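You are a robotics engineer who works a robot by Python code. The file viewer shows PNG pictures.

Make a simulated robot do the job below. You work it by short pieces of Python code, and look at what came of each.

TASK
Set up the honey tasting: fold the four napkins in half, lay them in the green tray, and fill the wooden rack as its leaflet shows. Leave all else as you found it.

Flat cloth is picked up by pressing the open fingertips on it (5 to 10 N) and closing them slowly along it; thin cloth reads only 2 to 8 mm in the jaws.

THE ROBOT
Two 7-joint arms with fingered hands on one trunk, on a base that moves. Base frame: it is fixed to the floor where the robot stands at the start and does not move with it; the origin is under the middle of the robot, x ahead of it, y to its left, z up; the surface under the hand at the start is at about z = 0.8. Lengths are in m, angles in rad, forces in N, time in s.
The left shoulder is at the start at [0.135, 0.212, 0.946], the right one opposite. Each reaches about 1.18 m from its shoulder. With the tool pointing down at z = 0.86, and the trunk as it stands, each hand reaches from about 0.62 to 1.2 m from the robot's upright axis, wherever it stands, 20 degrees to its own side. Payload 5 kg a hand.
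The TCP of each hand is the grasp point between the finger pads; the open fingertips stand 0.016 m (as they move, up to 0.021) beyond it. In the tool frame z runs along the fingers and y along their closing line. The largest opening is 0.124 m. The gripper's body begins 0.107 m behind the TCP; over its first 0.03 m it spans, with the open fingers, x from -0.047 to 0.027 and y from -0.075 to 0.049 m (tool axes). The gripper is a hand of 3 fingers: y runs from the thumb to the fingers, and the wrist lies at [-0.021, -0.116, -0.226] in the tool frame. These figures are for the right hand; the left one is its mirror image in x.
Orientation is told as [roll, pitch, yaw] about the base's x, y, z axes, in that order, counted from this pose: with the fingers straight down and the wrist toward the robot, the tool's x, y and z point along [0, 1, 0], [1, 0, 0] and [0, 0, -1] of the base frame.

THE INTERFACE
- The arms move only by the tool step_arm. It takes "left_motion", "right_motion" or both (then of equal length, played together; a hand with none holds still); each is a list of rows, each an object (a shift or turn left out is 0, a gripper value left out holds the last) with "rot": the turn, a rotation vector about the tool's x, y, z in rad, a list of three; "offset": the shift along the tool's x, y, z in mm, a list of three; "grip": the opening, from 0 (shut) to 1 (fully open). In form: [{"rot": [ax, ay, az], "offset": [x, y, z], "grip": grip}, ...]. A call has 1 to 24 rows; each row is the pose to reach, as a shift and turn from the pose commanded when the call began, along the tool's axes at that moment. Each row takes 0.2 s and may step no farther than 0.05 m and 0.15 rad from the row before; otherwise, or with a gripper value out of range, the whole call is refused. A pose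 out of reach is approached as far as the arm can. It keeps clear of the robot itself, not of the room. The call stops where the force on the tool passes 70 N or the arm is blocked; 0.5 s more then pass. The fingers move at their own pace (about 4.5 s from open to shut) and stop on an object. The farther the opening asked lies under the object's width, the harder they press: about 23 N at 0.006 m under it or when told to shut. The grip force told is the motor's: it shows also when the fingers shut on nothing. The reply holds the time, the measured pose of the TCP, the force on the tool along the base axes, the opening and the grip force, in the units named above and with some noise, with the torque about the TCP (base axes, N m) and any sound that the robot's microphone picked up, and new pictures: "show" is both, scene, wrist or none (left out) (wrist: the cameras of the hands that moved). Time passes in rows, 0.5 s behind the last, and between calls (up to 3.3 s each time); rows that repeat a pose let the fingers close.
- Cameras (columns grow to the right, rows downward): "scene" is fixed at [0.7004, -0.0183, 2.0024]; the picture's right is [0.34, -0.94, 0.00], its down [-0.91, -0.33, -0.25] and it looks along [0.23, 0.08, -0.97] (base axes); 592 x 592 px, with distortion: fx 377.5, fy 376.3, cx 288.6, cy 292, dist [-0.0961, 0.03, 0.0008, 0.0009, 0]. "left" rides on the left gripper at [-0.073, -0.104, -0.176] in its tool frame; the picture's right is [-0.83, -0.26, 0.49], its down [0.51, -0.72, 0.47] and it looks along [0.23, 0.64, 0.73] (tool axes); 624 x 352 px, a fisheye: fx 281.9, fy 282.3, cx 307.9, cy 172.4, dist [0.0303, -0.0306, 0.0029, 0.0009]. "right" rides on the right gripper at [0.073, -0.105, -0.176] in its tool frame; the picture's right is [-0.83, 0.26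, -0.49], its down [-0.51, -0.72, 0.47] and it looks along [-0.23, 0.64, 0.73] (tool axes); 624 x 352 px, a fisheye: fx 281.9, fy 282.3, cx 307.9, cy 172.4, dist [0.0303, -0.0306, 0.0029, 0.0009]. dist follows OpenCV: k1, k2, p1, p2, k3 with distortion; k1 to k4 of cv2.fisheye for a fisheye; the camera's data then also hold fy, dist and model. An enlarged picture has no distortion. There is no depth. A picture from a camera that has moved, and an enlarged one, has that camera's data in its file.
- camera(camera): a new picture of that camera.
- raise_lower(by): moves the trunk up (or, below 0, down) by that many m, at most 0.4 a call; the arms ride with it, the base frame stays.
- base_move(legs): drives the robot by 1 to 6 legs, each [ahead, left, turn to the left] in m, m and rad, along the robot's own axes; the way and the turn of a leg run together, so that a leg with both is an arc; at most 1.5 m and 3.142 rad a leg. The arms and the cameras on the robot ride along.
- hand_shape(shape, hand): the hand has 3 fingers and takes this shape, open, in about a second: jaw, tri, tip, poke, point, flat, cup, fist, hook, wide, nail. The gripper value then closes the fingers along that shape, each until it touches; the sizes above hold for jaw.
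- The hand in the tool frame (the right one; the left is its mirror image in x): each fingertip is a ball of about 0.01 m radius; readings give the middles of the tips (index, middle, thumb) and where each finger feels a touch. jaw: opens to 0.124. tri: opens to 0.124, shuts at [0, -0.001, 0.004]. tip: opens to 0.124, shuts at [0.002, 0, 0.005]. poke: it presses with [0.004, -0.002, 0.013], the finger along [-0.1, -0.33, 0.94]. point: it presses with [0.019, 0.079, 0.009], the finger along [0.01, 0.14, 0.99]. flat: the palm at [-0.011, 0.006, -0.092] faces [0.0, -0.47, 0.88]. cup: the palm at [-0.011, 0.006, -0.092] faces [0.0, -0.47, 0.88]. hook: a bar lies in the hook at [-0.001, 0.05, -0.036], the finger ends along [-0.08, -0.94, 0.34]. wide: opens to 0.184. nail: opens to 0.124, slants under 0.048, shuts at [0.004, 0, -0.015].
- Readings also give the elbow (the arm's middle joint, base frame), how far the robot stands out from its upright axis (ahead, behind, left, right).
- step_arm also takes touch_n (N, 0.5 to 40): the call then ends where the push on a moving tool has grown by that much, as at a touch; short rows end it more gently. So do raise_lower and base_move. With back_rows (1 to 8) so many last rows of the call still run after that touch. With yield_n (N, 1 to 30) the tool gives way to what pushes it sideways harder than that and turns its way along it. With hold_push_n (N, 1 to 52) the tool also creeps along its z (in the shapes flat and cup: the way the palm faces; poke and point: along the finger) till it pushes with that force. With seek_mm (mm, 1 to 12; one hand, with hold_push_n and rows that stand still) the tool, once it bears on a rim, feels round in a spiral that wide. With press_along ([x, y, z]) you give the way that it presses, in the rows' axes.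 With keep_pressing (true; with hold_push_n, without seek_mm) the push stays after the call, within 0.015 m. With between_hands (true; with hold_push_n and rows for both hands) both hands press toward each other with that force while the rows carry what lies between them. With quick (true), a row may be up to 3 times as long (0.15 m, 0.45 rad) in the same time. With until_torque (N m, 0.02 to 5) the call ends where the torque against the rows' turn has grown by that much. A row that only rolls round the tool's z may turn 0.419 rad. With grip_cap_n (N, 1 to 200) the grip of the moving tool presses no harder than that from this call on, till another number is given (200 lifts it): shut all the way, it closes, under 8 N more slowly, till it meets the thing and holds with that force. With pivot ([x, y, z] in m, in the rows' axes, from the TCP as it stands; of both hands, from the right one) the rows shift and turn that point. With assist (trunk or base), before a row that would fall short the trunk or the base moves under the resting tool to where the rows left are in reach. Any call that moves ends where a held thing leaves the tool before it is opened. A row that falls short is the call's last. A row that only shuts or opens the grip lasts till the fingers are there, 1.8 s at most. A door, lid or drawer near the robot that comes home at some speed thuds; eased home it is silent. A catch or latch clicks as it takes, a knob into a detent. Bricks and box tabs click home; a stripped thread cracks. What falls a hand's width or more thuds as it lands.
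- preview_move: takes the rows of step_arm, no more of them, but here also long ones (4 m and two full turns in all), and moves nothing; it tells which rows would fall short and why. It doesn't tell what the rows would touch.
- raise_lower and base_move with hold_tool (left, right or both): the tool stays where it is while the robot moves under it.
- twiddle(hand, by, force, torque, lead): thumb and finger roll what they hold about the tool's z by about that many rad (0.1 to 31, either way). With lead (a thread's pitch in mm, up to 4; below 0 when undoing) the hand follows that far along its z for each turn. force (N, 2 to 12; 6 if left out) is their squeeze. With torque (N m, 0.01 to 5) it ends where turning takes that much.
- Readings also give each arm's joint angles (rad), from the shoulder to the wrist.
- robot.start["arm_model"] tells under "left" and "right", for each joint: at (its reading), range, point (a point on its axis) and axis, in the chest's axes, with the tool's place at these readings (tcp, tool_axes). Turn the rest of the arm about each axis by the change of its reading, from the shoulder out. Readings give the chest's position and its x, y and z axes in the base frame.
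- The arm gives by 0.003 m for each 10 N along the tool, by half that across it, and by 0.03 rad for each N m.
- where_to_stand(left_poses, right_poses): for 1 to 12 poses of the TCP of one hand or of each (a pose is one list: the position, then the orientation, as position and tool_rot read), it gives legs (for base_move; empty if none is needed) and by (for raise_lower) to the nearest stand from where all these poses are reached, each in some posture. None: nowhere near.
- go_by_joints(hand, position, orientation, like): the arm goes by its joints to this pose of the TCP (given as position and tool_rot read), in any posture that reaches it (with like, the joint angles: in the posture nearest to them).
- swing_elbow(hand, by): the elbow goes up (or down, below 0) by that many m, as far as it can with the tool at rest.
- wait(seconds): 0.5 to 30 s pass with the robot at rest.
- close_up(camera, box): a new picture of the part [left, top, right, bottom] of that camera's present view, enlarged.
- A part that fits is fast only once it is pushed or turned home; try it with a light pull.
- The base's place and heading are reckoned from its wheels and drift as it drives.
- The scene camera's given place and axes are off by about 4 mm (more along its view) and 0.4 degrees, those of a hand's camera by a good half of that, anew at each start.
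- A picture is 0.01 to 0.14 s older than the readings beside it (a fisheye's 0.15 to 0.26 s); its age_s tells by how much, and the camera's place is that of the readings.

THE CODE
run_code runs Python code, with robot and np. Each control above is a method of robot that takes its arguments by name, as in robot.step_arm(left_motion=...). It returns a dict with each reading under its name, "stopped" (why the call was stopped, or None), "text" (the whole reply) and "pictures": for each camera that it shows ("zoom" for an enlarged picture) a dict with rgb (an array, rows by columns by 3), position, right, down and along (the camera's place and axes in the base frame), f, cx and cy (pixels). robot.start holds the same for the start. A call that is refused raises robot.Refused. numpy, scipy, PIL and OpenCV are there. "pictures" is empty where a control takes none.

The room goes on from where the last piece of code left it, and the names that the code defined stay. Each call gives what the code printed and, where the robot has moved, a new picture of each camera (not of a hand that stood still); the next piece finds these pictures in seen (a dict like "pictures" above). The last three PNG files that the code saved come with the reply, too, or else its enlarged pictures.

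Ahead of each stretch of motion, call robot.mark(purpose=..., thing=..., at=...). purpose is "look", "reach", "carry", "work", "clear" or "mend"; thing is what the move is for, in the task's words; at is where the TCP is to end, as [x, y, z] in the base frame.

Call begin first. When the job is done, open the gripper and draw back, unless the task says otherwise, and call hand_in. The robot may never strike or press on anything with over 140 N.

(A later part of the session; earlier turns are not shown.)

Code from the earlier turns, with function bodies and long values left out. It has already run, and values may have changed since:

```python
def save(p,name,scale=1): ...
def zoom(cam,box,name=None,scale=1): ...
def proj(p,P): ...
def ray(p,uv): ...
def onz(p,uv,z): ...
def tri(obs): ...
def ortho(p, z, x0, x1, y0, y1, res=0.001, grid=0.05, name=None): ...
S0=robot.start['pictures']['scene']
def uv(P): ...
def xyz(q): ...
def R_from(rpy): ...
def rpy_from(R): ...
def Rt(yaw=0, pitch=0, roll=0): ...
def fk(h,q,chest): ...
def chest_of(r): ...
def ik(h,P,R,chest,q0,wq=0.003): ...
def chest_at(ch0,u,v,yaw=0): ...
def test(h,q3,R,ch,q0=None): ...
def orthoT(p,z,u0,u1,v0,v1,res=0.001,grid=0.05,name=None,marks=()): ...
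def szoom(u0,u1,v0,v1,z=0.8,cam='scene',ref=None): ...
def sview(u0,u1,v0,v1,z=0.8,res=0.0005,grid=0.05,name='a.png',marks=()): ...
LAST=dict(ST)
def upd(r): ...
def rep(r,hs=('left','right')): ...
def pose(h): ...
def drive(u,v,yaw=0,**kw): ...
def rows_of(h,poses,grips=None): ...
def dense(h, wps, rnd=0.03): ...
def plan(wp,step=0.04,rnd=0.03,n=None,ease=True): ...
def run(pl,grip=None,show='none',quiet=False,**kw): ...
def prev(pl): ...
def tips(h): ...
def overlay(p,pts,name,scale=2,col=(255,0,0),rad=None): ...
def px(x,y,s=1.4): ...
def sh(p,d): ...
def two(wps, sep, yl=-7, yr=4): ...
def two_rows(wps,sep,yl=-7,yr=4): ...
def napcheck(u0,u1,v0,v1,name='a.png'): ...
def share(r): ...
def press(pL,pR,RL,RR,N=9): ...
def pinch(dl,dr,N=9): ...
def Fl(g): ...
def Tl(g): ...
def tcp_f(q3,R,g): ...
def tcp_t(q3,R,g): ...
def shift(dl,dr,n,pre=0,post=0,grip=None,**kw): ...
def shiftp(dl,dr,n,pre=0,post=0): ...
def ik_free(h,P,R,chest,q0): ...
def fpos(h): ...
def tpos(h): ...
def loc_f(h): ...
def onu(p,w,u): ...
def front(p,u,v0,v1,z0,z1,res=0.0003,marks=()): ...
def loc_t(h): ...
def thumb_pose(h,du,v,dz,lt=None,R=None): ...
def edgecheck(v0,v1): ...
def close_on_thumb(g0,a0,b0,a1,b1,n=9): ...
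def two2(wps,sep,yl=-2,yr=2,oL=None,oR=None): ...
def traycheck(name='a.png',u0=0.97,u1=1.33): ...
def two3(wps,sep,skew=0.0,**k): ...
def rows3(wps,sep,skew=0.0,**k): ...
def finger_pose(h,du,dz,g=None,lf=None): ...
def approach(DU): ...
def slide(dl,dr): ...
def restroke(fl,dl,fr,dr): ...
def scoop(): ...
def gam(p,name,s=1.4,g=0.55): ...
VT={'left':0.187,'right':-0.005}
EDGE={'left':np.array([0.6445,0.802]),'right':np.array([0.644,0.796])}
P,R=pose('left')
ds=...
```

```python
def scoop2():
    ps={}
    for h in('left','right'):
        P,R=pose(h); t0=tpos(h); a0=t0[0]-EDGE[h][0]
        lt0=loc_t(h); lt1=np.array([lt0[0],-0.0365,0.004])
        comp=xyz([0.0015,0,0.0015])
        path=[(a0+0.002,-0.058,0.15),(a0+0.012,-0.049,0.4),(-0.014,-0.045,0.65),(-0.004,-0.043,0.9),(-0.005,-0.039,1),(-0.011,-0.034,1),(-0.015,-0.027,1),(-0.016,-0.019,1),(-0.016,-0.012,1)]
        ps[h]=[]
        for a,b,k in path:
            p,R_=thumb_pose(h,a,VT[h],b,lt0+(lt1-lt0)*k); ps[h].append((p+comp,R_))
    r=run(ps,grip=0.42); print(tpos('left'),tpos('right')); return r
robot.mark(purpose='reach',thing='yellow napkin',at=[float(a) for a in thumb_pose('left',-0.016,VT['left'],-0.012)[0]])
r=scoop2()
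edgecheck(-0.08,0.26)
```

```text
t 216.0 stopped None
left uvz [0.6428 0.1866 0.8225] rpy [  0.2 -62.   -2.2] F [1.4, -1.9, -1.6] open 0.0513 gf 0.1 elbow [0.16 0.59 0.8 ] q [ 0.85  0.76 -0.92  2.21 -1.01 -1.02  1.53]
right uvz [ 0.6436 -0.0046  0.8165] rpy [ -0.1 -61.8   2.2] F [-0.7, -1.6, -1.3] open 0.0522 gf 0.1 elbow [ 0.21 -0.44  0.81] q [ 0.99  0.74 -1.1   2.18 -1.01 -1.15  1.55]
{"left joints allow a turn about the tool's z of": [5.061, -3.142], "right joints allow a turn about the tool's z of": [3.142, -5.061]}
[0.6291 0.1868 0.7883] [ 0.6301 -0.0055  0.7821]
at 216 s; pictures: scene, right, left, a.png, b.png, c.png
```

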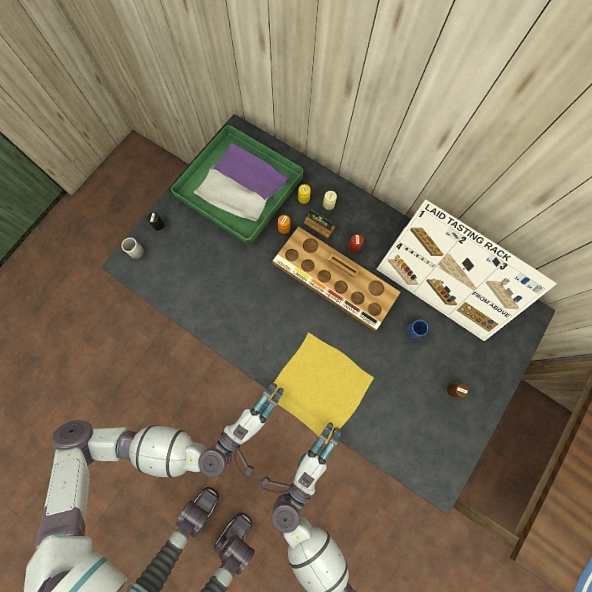

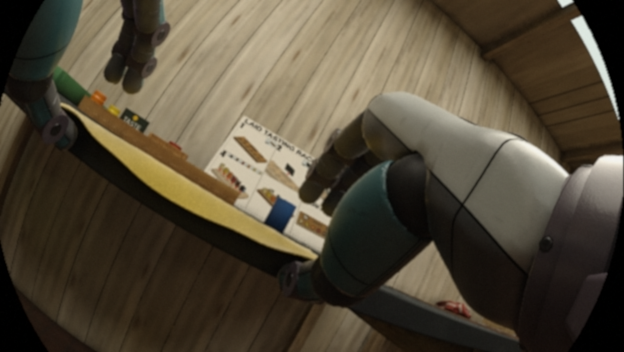

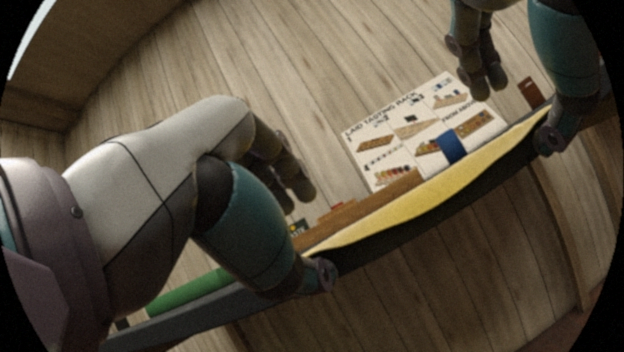

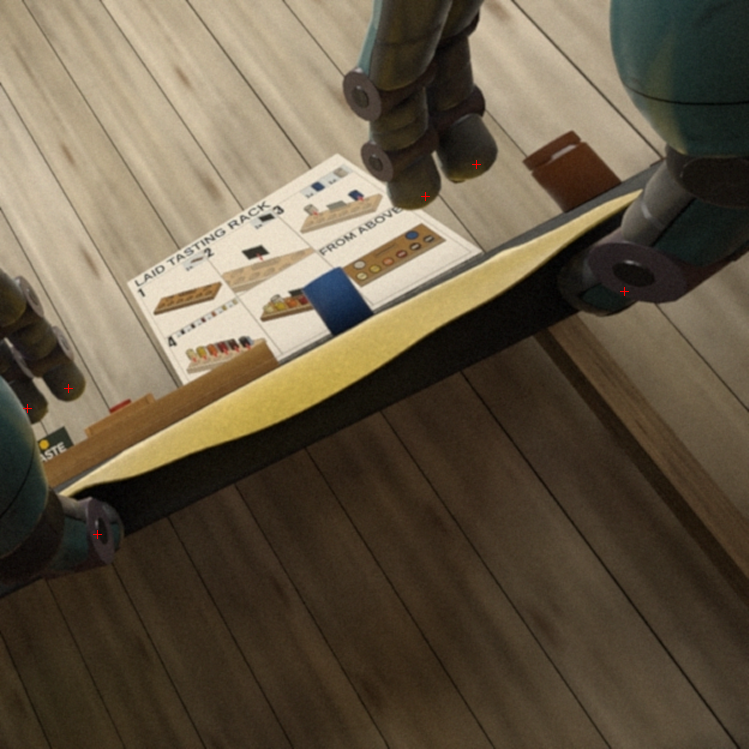

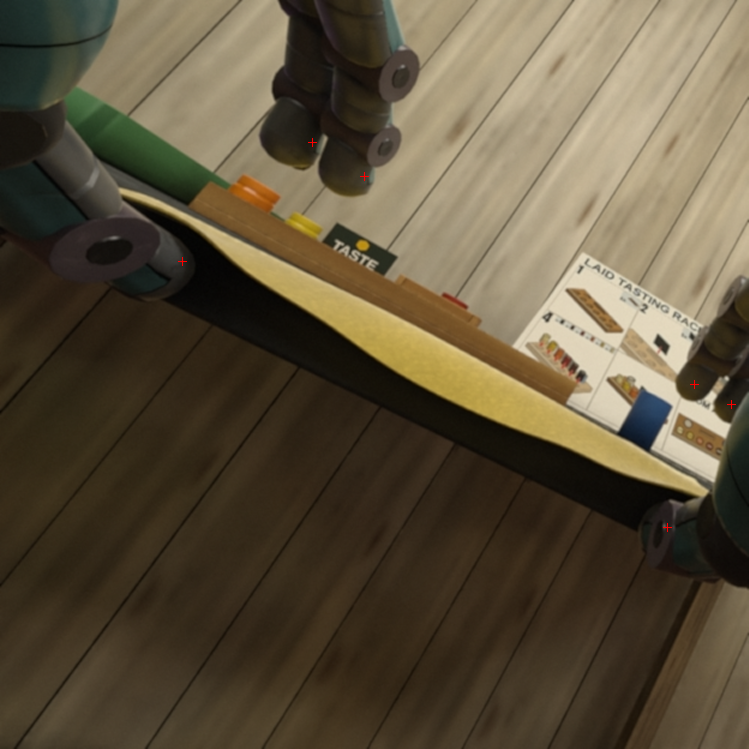

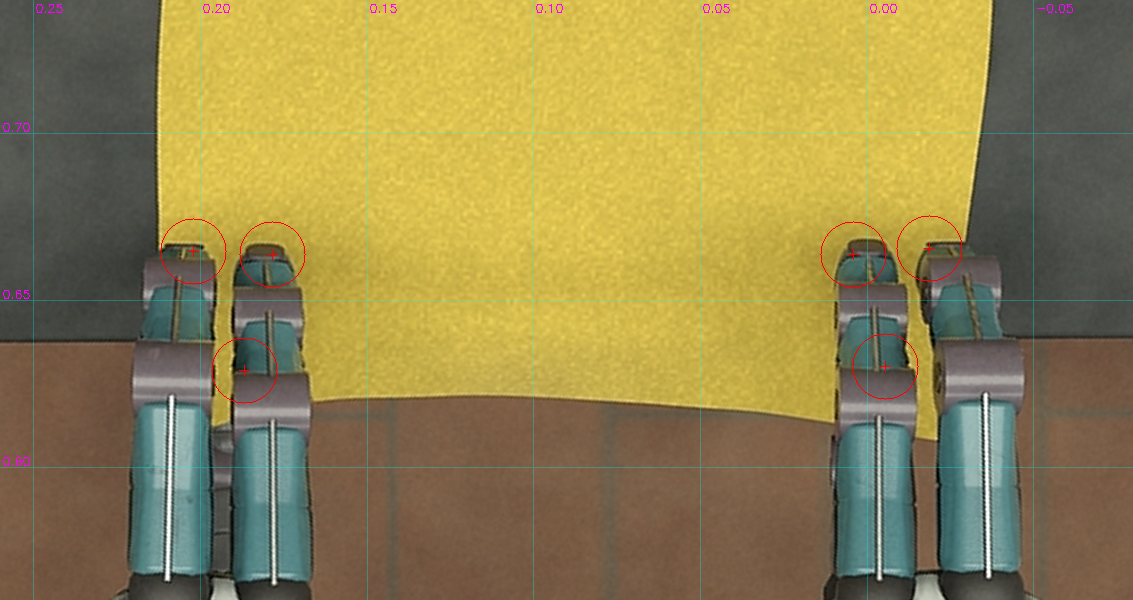

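```python
robot.mark(purpose='reach',thing='yellow napkin',at=[float(a) for a in xyz([0.635,0.187,0.81])])
r=close_on_thumb(0.42,-0.016,-0.012,-0.0145,-0.002)
print(fpos('left'),fpos('right'),tpos('left'),tpos('right'))
edgecheck(-0.08,0.26)
```

```text
t 218.9 stopped None
left uvz [0.6319 0.1866 0.8122] rpy [ -0.5 -61.7  -1.7] F [0.9, -4.2, -0.3] open 0.0 gf 22.8 elbow [0.15 0.59 0.8 ] q [ 0.82  0.77 -0.92  2.21 -1.04 -1.02  1.55]
right uvz [ 0.631  -0.0036  0.8059] rpy [ -0.1 -61.9   1.8] F [-0.8, 0.1, 1.2] open 0.0 gf 23.5 elbow [ 0.2  -0.44  0.81] q [ 0.96  0.74 -1.11  2.18 -1.05 -1.17  1.56]
{'left_mean force': [1.26, -2.81, -0.98], 'right_mean force': [-0.67, -1.43, 0.19], "left joints allow a turn about the tool's z of": [5.061, -3.142], "right joints allow a turn about the tool's z of": [3.142, -5.061]}
[0.6384 0.1881 0.8141] [ 0.6379 -0.0059  0.8066] [0.6321 0.1852 0.8026] [ 0.6303 -0.0057  0.795 ]
at 219 s; pictures: scene, right, left, a.png, b.png, c.png
```

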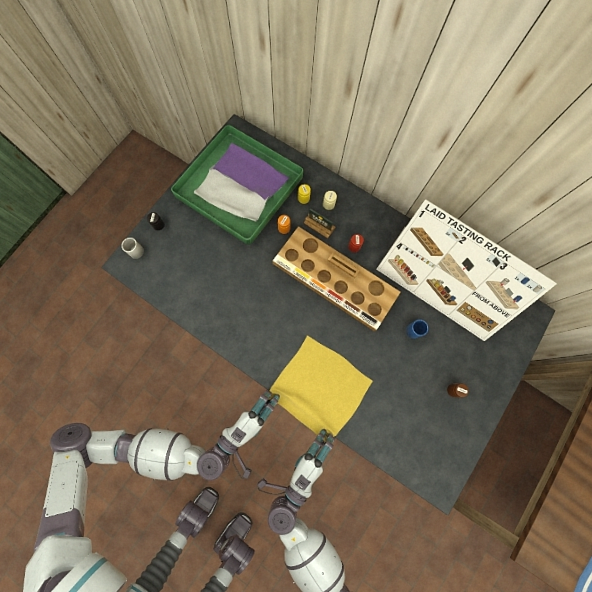

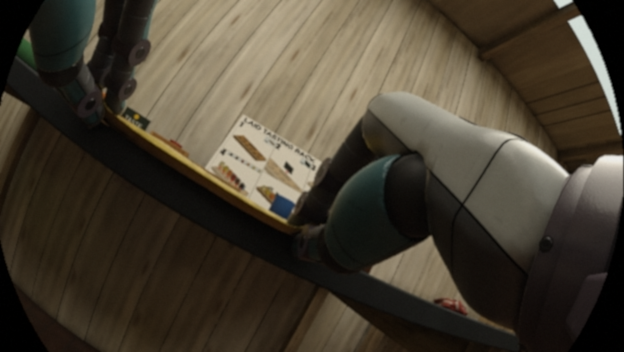

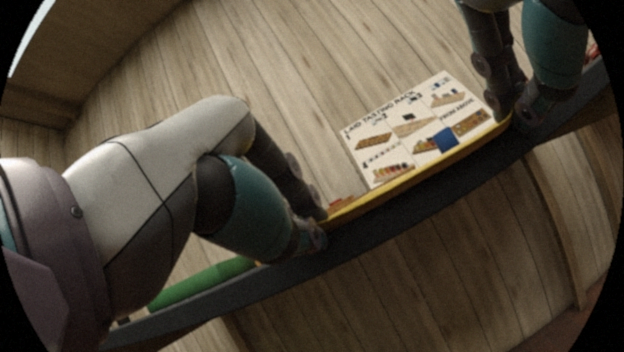

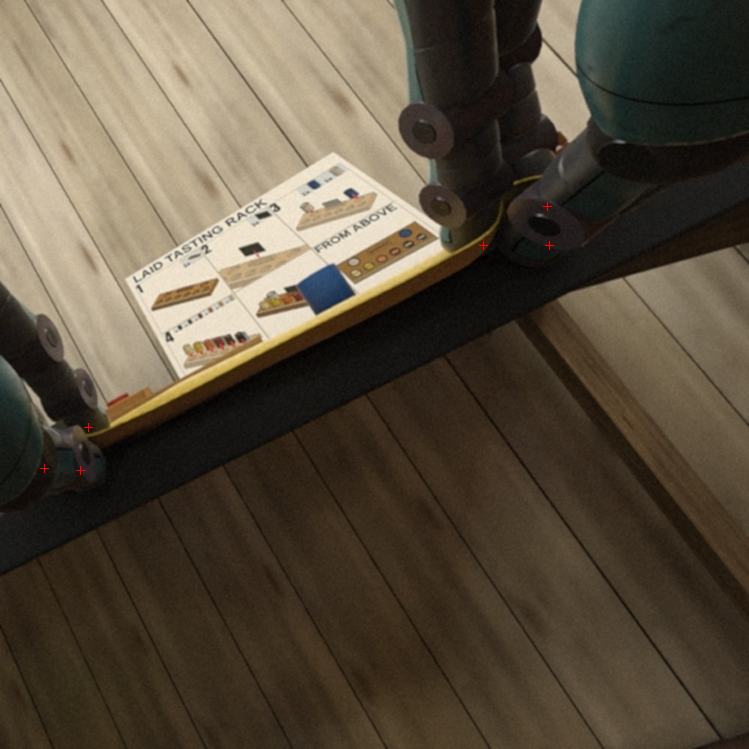

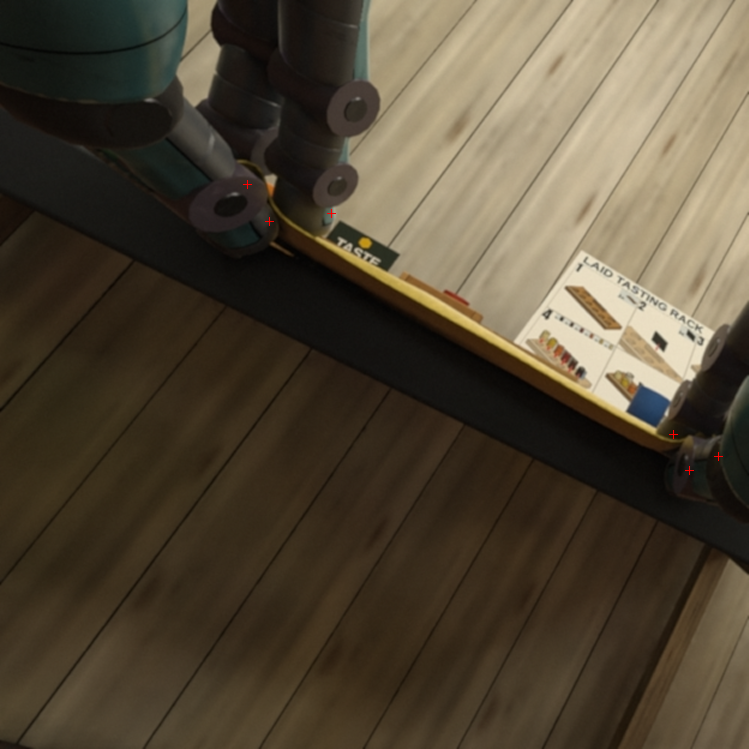

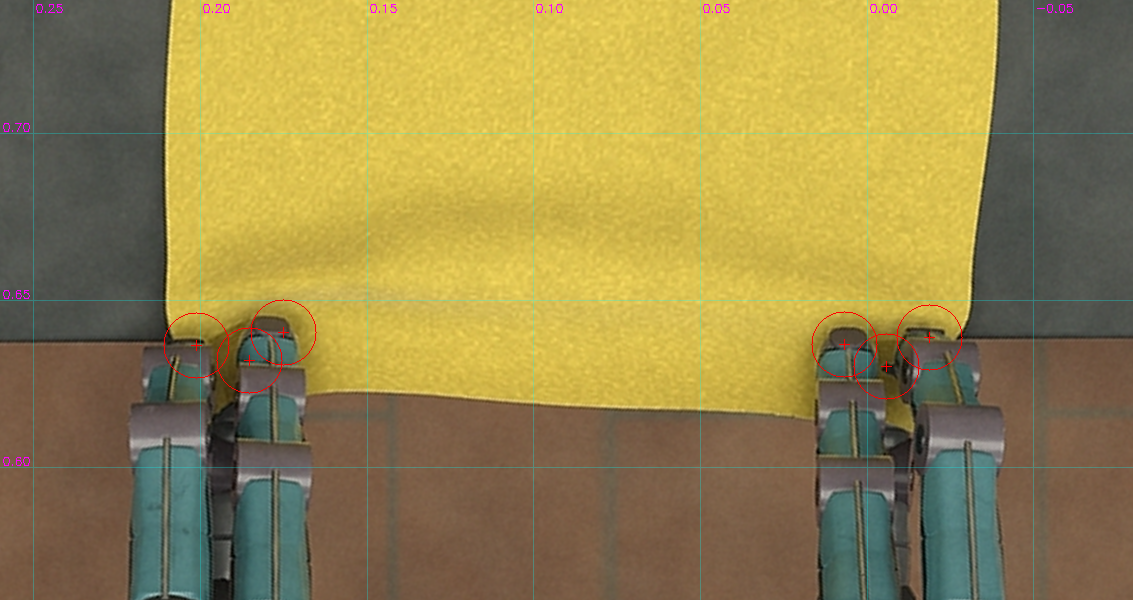

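```python
OFFL=np.array([0.0075,0.0,0.003]); OFFR=np.array([0.007,0.0,-0.003])
vc=0.0915
pl=plan(two2([(0.62,vc,0.87,-58),(0.69,vc,1.01,-42),(0.80,vc,1.12,-25)],0.187),step=0.03)
r=prev(pl)
if 'every row is in reach' in r['text']:
    robot.mark(purpose='carry',thing='yellow napkin',at=[float(a) for a in pl['left'][-1][0]])
    r=run(pl)
```

```text
every row is in reach
left fingertips at the last pose, as now bent (base frame): [[0.835, -0.046, 1.121], [0.834, -0.019, 1.119], [0.822, -0.033, 1.115]]
right fingertips at the last pose, as now bent (base frame): [[0.785, -0.207, 1.114], [0.781, -0.231, 1.113], [0.771, -0.215, 1.109]]
t 222.8 stopped None
left uvz [0.8071 0.184  1.1228] rpy [ -0.1 -25.   -2.2] F [0.0, -2.9, -1.0] open 0.0 gf 23.2 elbow [0.43 0.51 1.  ] q [ 1.72  0.54 -0.7   1.92  0.48 -1.57  0.75]
right uvz [ 0.8064 -0.0015  1.1173] rpy [ -0.3 -25.1   2.2] F [-0.4, 0.6, -0.1] open 0.0 gf 22.8 elbow [ 0.45 -0.35  1.  ] q [ 1.74  0.5  -0.76  1.92  0.43 -1.6   0.8 ]
{"left joints allow a turn about the tool's z of": [3.84, -0.698], "right joints allow a turn about the tool's z of": [0.698, -3.84]}
at 223 s; pictures: scene, right, left
```

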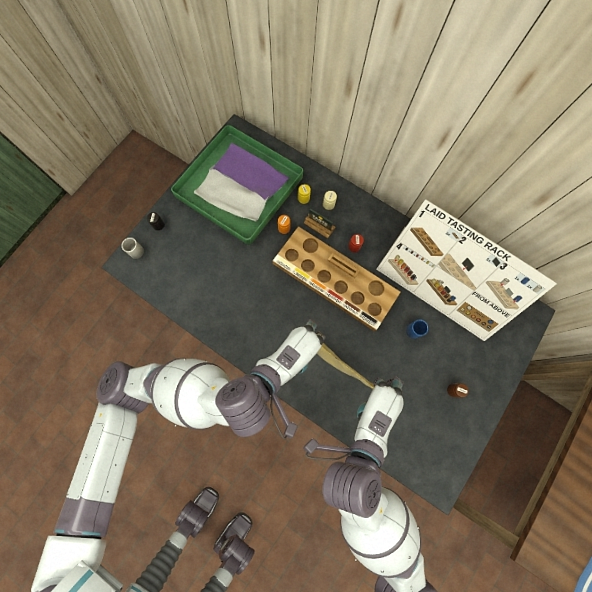

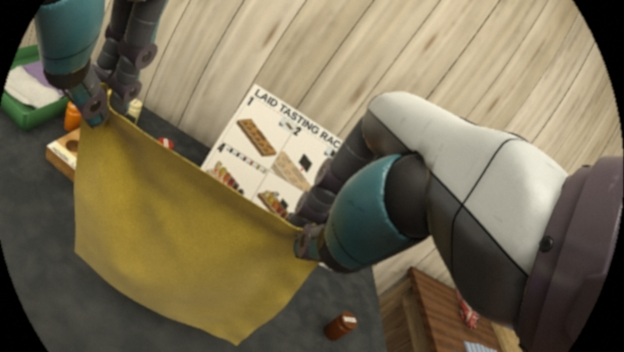

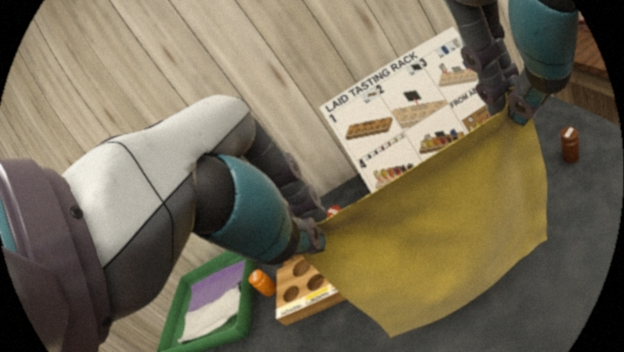

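```python
robot.mark(purpose='carry',thing='yellow napkin',at=[float(a) for a in xyz([1.081,0.814,1.123])])
r=drive(0.23,0.705); rep(r)
traycheck()
sview(0.97,1.33,0.53,0.89,z=0.81,name='b.png')
```

```text
base [0.227  0.7087 0.    ] 0.12137172115651962
t 229.5 stopped None
left uvz [1.0786 0.8251 1.1221] rpy [ -0.2 -25.1  -2.2] F [0.1, -3.0, -0.7] open 0.0 gf 22.9 elbow [0.7  1.15 1.  ] q [ 1.72  0.54 -0.7   1.92  0.47 -1.57  0.75]
right uvz [1.0776 0.6389 1.1167] rpy [ -0.3 -25.2   2.4] F [0.1, 0.9, -0.6] open 0.0 gf 23.0 elbow [0.72 0.29 1.  ] q [ 1.74  0.5  -0.76  1.92  0.43 -1.6   0.8 ]
at 230 s; pictures: scene, right, left, a.png, b.png
```

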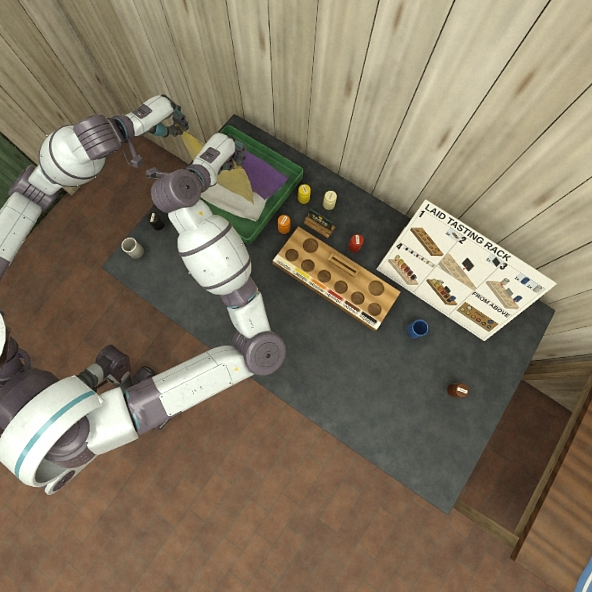

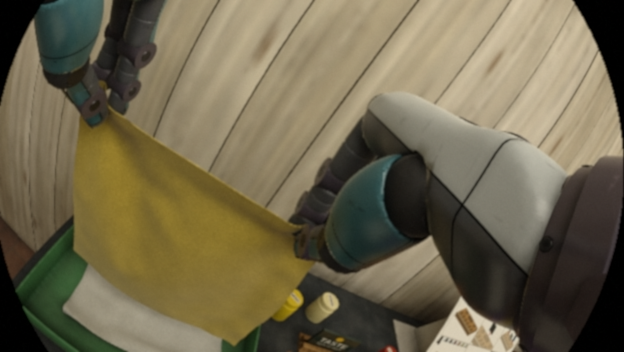

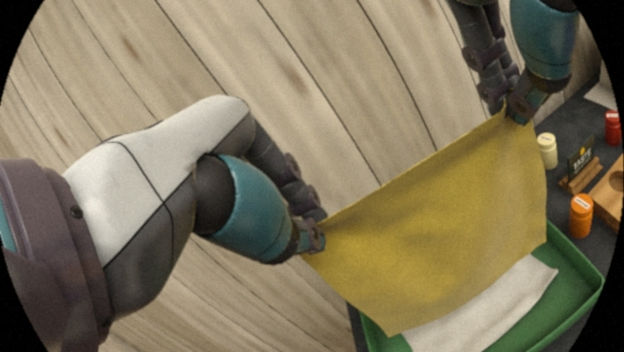

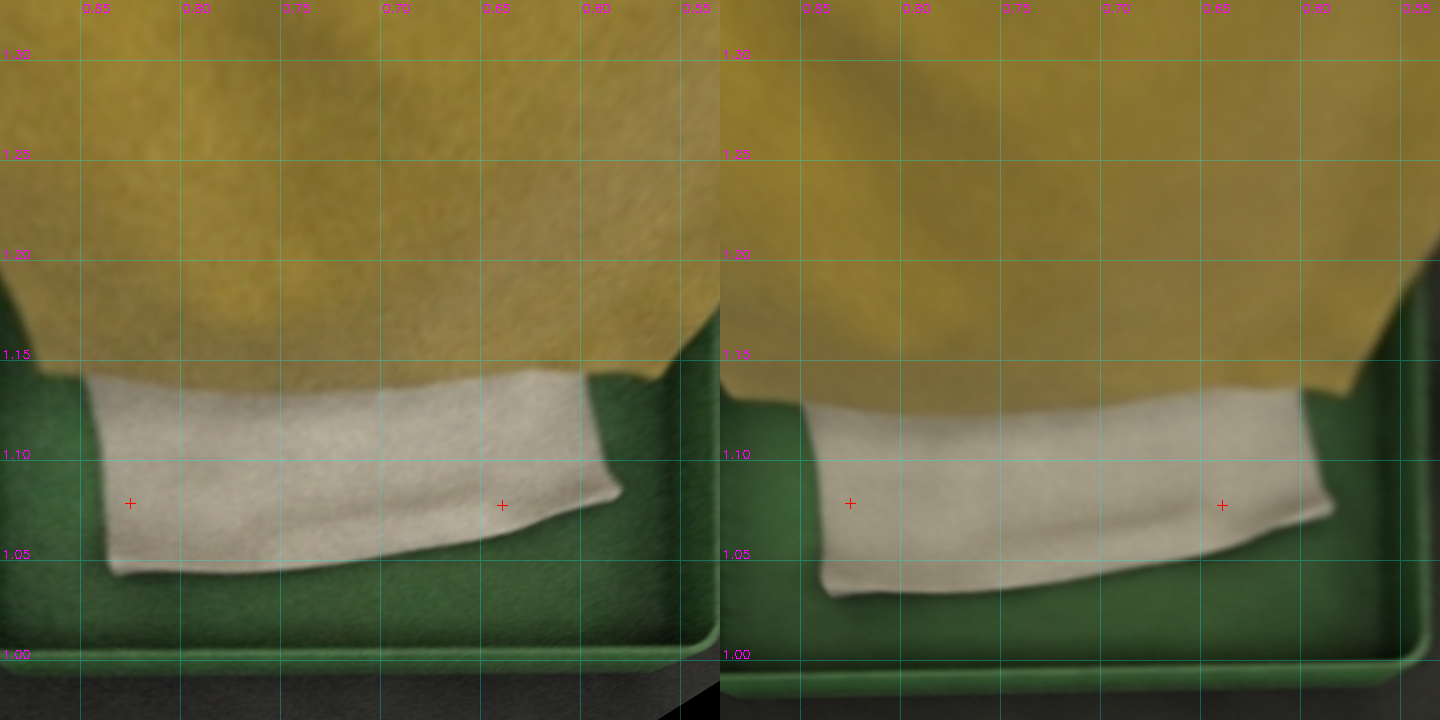

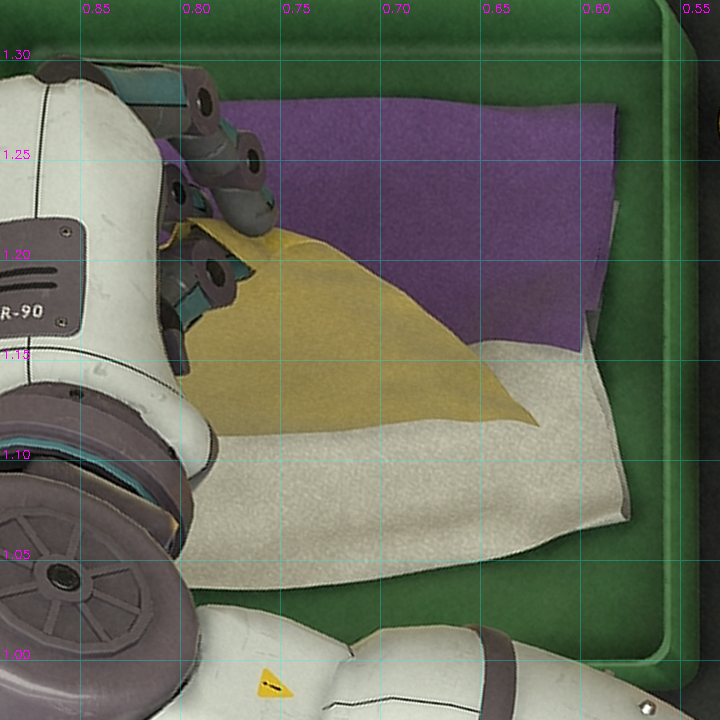

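```python
OFFL=np.array([0.011,0.005,0.003]); OFFR=np.array([0.002,0.008,-0.003])
def tri_pts(obs):
    A=np.zeros((3,3)); b=np.zeros(3)
    for o,p in obs:
        d=np.array(p,float)-o; d/=np.linalg.norm(d); M=np.eye(3)-np.outer(d,d); A+=M; b+=M@o
    return np.linalg.solve(A,b)
cL=uv(seen['left']['position'])-OFFL; cR=uv(seen['right']['position'])-OFFR; cS=uv(S0['position'])
print(cL,cR,cS)
print('left corner',tri_pts([(cL,np.array([1.143,0.871,0.808])-OFFL),(cR,np.array([1.131,0.884,0.802])-OFFR)]))
print('right corner',tri_pts([(cL,np.array([1.140,0.559,0.808])-OFFL),(cR,np.array([1.131,0.576,0.802])-OFFR),(cS,[1.117,0.620,0.81])]))
print(fpos('left'),tpos('left'),fpos('right'),tpos('right'))
```

```text
[0.8967 0.7548 1.2357] [0.9047 0.6984 1.2339] [0.6806 0.1665 2.0024]
left corner [1.0949 0.8486 0.8716]
right corner [1.0881 0.5914 0.884 ]
[1.0853 0.8283 1.1192] [1.0733 0.8243 1.1153] [1.0846 0.6347 1.1139] [1.0709 0.6356 1.1089]
at 230 s; pictures: none, as the robot has not moved
```

```python
pl=plan(two2([(1.12,0.713,1.093,-34),(1.14,0.713,1.058,-33),(1.112,0.713,1.033,-30),(1.008,0.713,0.929,-8)],0.187),step=0.017)
r=prev(pl)
if 'every row is in reach' in r['text']:
    robot.mark(purpose='work',thing='yellow napkin',at=[float(a) for a in pl['left'][-1][0]])
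    r=run(pl)
    traycheck()
    sview(0.97,1.33,0.53,0.89,z=0.81,name='b.png')
```

```text
every row is in reach
left fingertips at the last pose, as now bent (base frame): [[1.203, 0.504, 0.928], [1.202, 0.531, 0.929], [1.189, 0.517, 0.928]]
right fingertips at the last pose, as now bent (base frame): [[1.146, 0.344, 0.922], [1.14, 0.321, 0.921], [1.13, 0.337, 0.921]]
t 234.1 stopped None
left uvz [1.0182 0.8112 0.9322] rpy [-0.1 -8.1 -2.2] F [-0.5, -2.7, 0.2] open 0.0 gf 23.2 elbow [0.66 1.16 0.92] q [ 1.49  0.56 -0.76  1.97  0.52 -1.63  0.81]
right uvz [1.0092 0.6253 0.9263] rpy [-0.2 -8.2  2. ] F [0.6, 1.6, -0.4] open 0.0 gf 22.7 elbow [0.66 0.26 0.92] q [ 1.51  0.57 -0.81  2.    0.5  -1.65  0.87]
{"left joints allow a turn about the tool's z of": [3.84, -1.92], "right joints allow a turn about the tool's z of": [1.745, -4.014]}
at 234 s; pictures: scene, right, left, a.png, b.png
```

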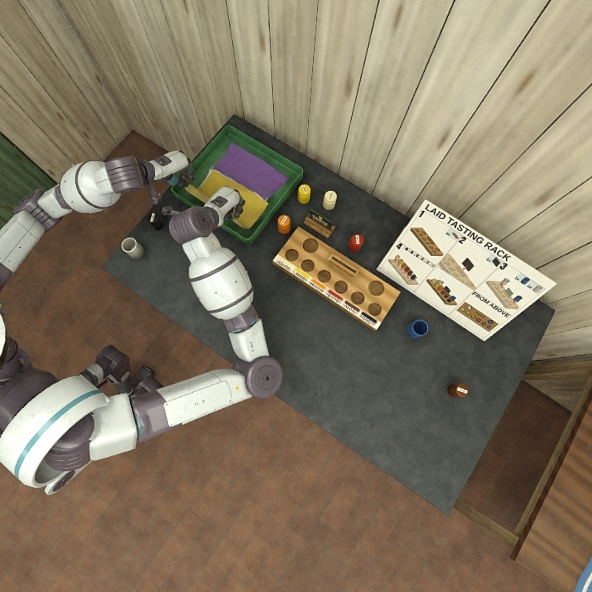

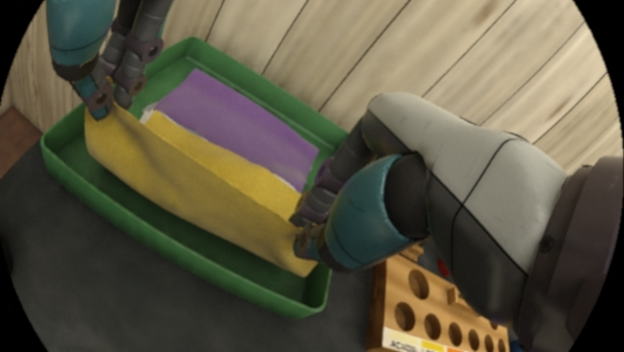

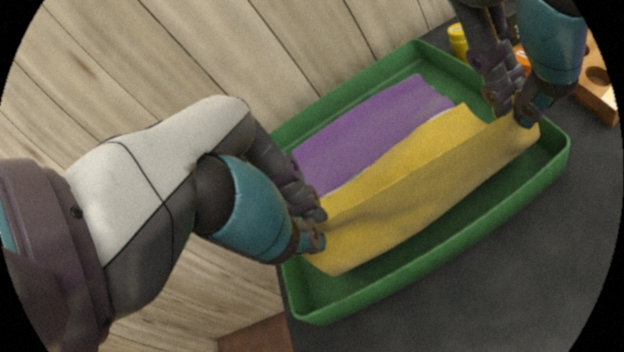

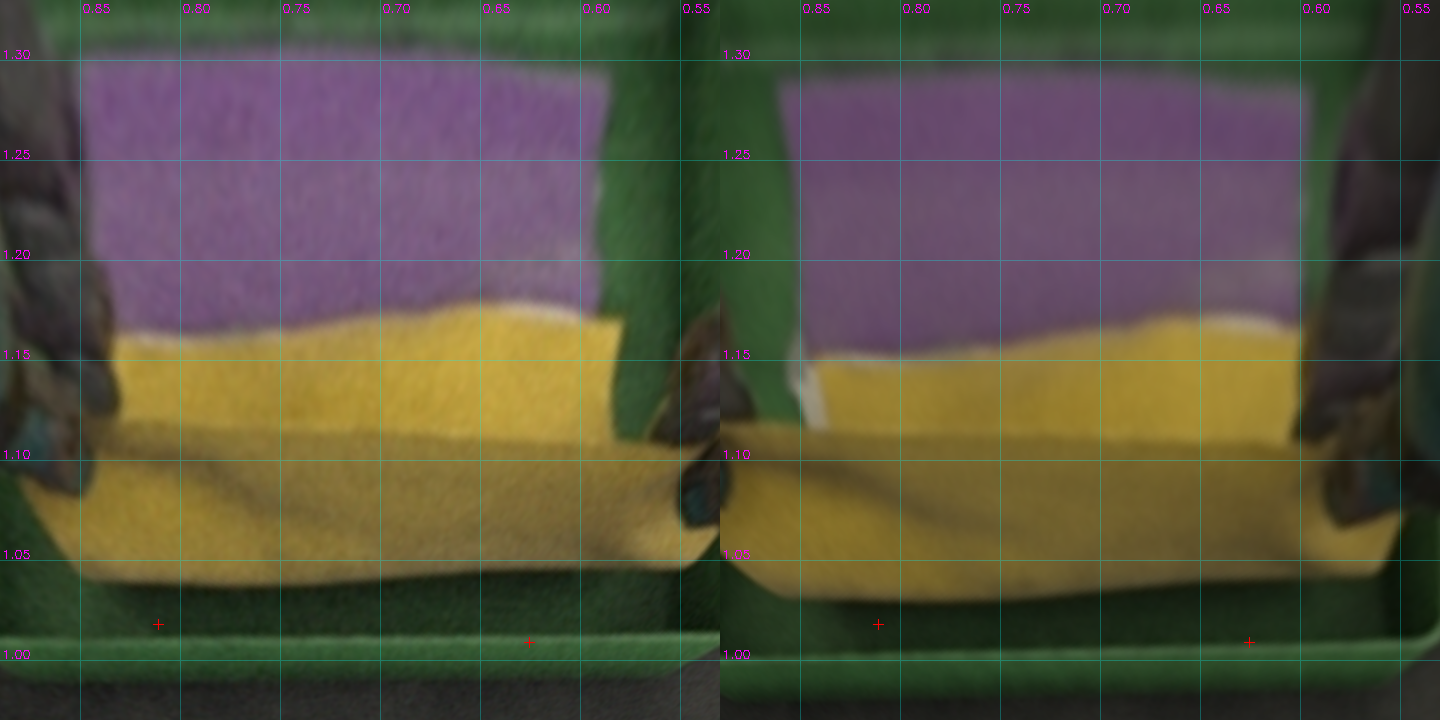

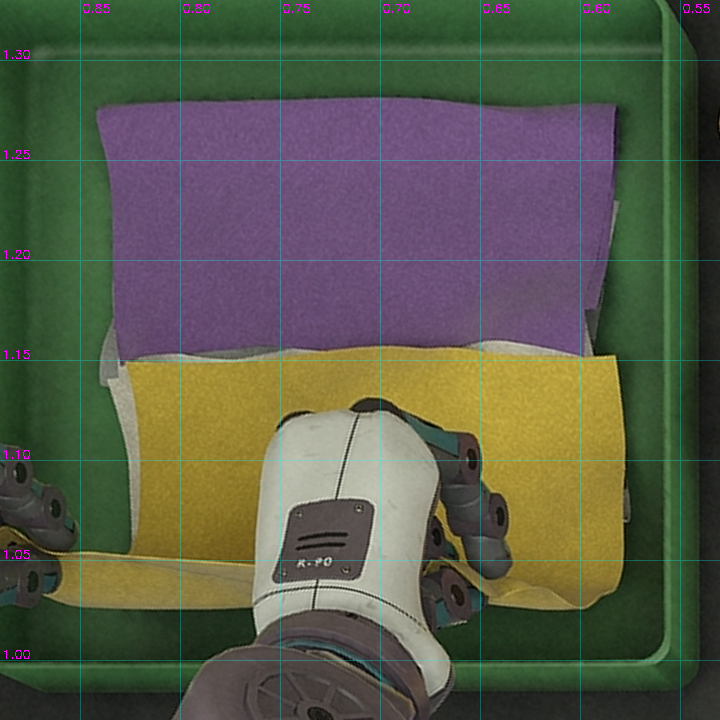

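```python
pl=plan(two2([(1.025,0.710,0.920,3),(1.075,0.708,0.890,18),(1.128,0.706,0.851,28)],0.187),step=0.017)
r=prev(pl)
if 'every row is in reach' in r['text']:
    robot.mark(purpose='work',thing='yellow napkin',at=[float(a) for a in pl['left'][-1][0]])
    r=run(pl)
    traycheck()
    sview(0.97,1.33,0.53,0.89,z=0.81,name='b.png')
```

```text
every row is in reach
left fingertips at the last pose, as now bent (base frame): [[1.314, 0.469, 0.845], [1.314, 0.495, 0.851], [1.303, 0.481, 0.855]]
right fingertips at the last pose, as now bent (base frame): [[1.257, 0.307, 0.841], [1.251, 0.285, 0.84], [1.243, 0.3, 0.848]]
t 237.9 stopped None
left uvz [1.1387 0.8064 0.8544] rpy [-0.1 28.3 -1.9] F [-0.5, -0.6, 1.3] open 0.0 gf 23.6 elbow [0.76 1.01 1.  ] q [ 1.77  0.24 -0.81  1.01  0.8  -1.74  0.46]
right uvz [1.1296 0.6201 0.8478] rpy [ 0.4 28.2  2.2] F [0.6, 2.9, 0.3] open 0.0 gf 22.8 elbow [0.75 0.4  0.99] q [ 1.75  0.27 -0.83  1.07  0.83 -1.74  0.5 ]
{"left joints allow a turn about the tool's z of": [1.047, -0.873], "right joints allow a turn about the tool's z of": [0.698, -1.222]}
at 238 s; pictures: scene, right, left, a.png, b.png
```

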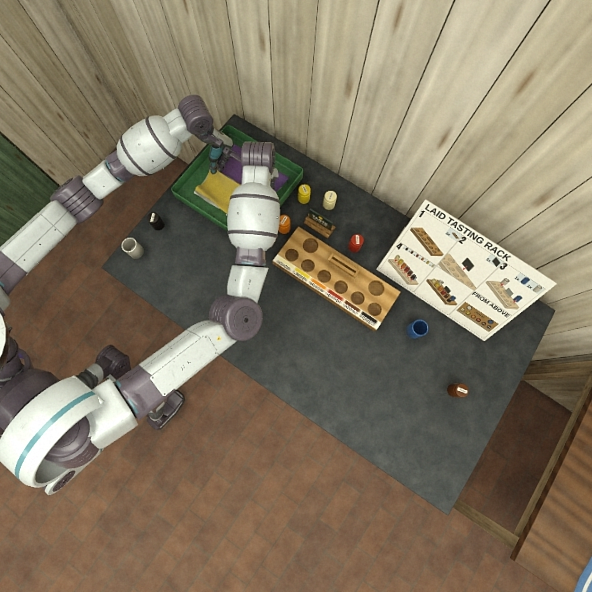

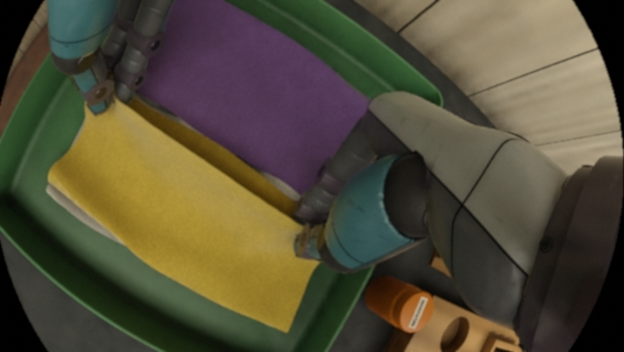

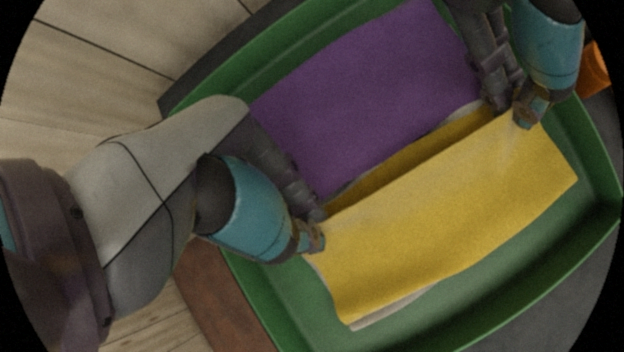

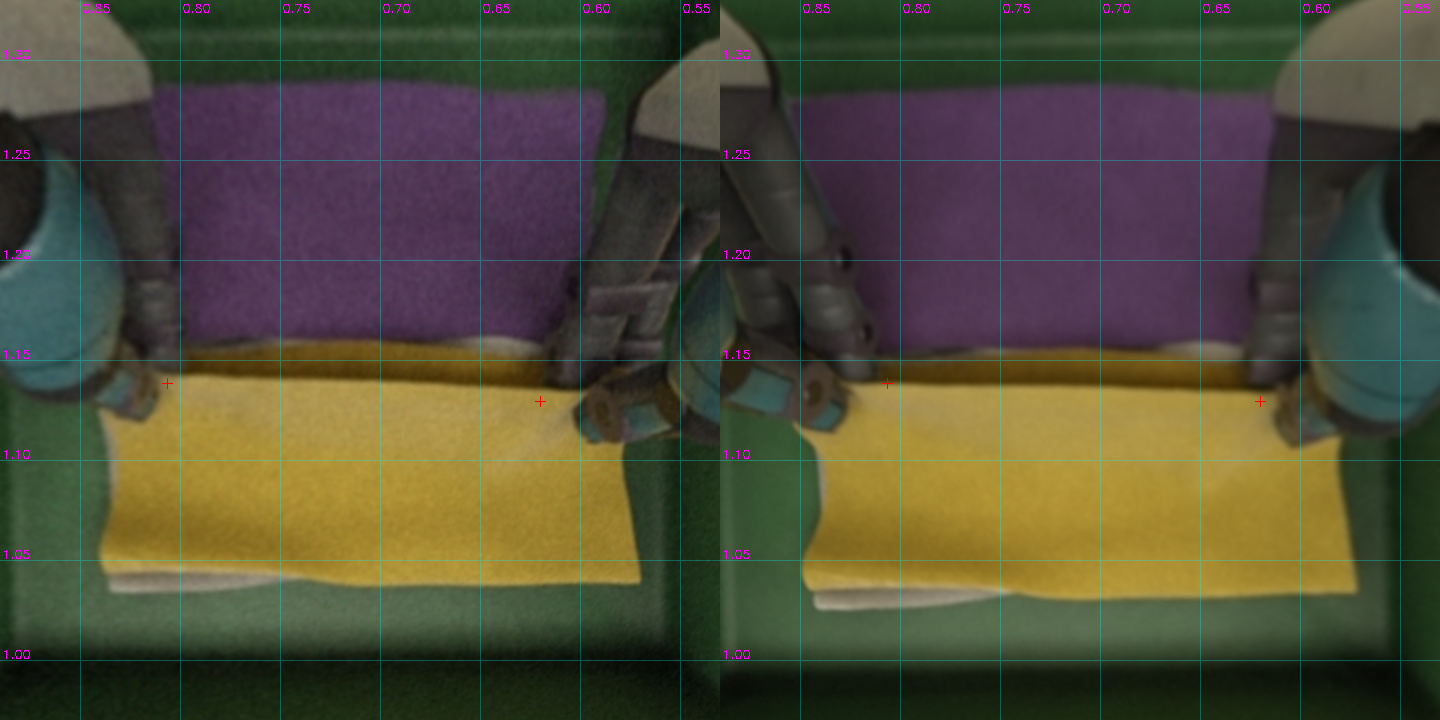

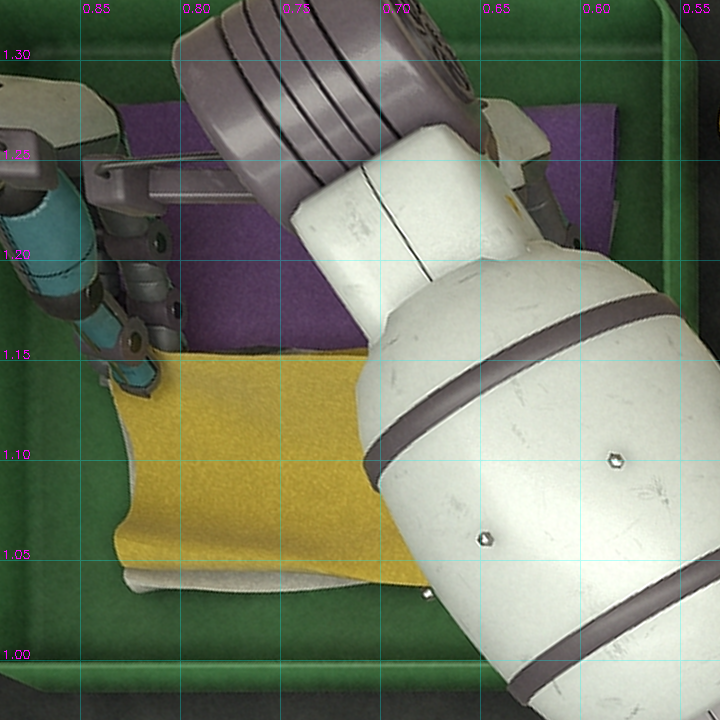

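```python
ps={}
for h in('left','right'):
    P,R=pose(h)
    ps[h]=[(P+xyz([a,0,b]),R) for a,b in [(0.001,0.001),(0.002,0.002),(0.003,0.004),(0.004,0.006),(0.005,0.008),(0.007,0.011),(0.011,0.018),(0.016,0.03),(0.02,0.048),(0.022,0.07)]]
robot.mark(purpose='clear',thing='yellow napkin',at=[float(a) for a in ps['left'][-1][0]])
r=run(ps,grip=0.3)
traycheck()
sview(0.97,1.33,0.53,0.89,z=0.81,name='b.png')
```

```text
t 240.3 stopped None
left uvz [1.1603 0.807  0.9243] rpy [ 0.1 28.1 -1.8] F [-0.6, 1.8, 0.6] open 0.0383 gf 0.1 elbow [0.77 0.99 1.05] q [ 1.89  0.2  -0.81  0.89  0.83 -1.77  0.42]
right uvz [1.1516 0.6192 0.9178] rpy [ 0.3 28.   2.1] F [-0.5, 0.4, 0.4] open 0.0371 gf 0.0 elbow [0.77 0.42 1.04] q [ 1.86  0.23 -0.81  0.96  0.84 -1.78  0.45]
{"left joints allow a turn about the tool's z of": [0.873, -0.873], "right joints allow a turn about the tool's z of": [0.698, -1.047]}
at 240 s; pictures: scene, right, left, a.png, b.png
```

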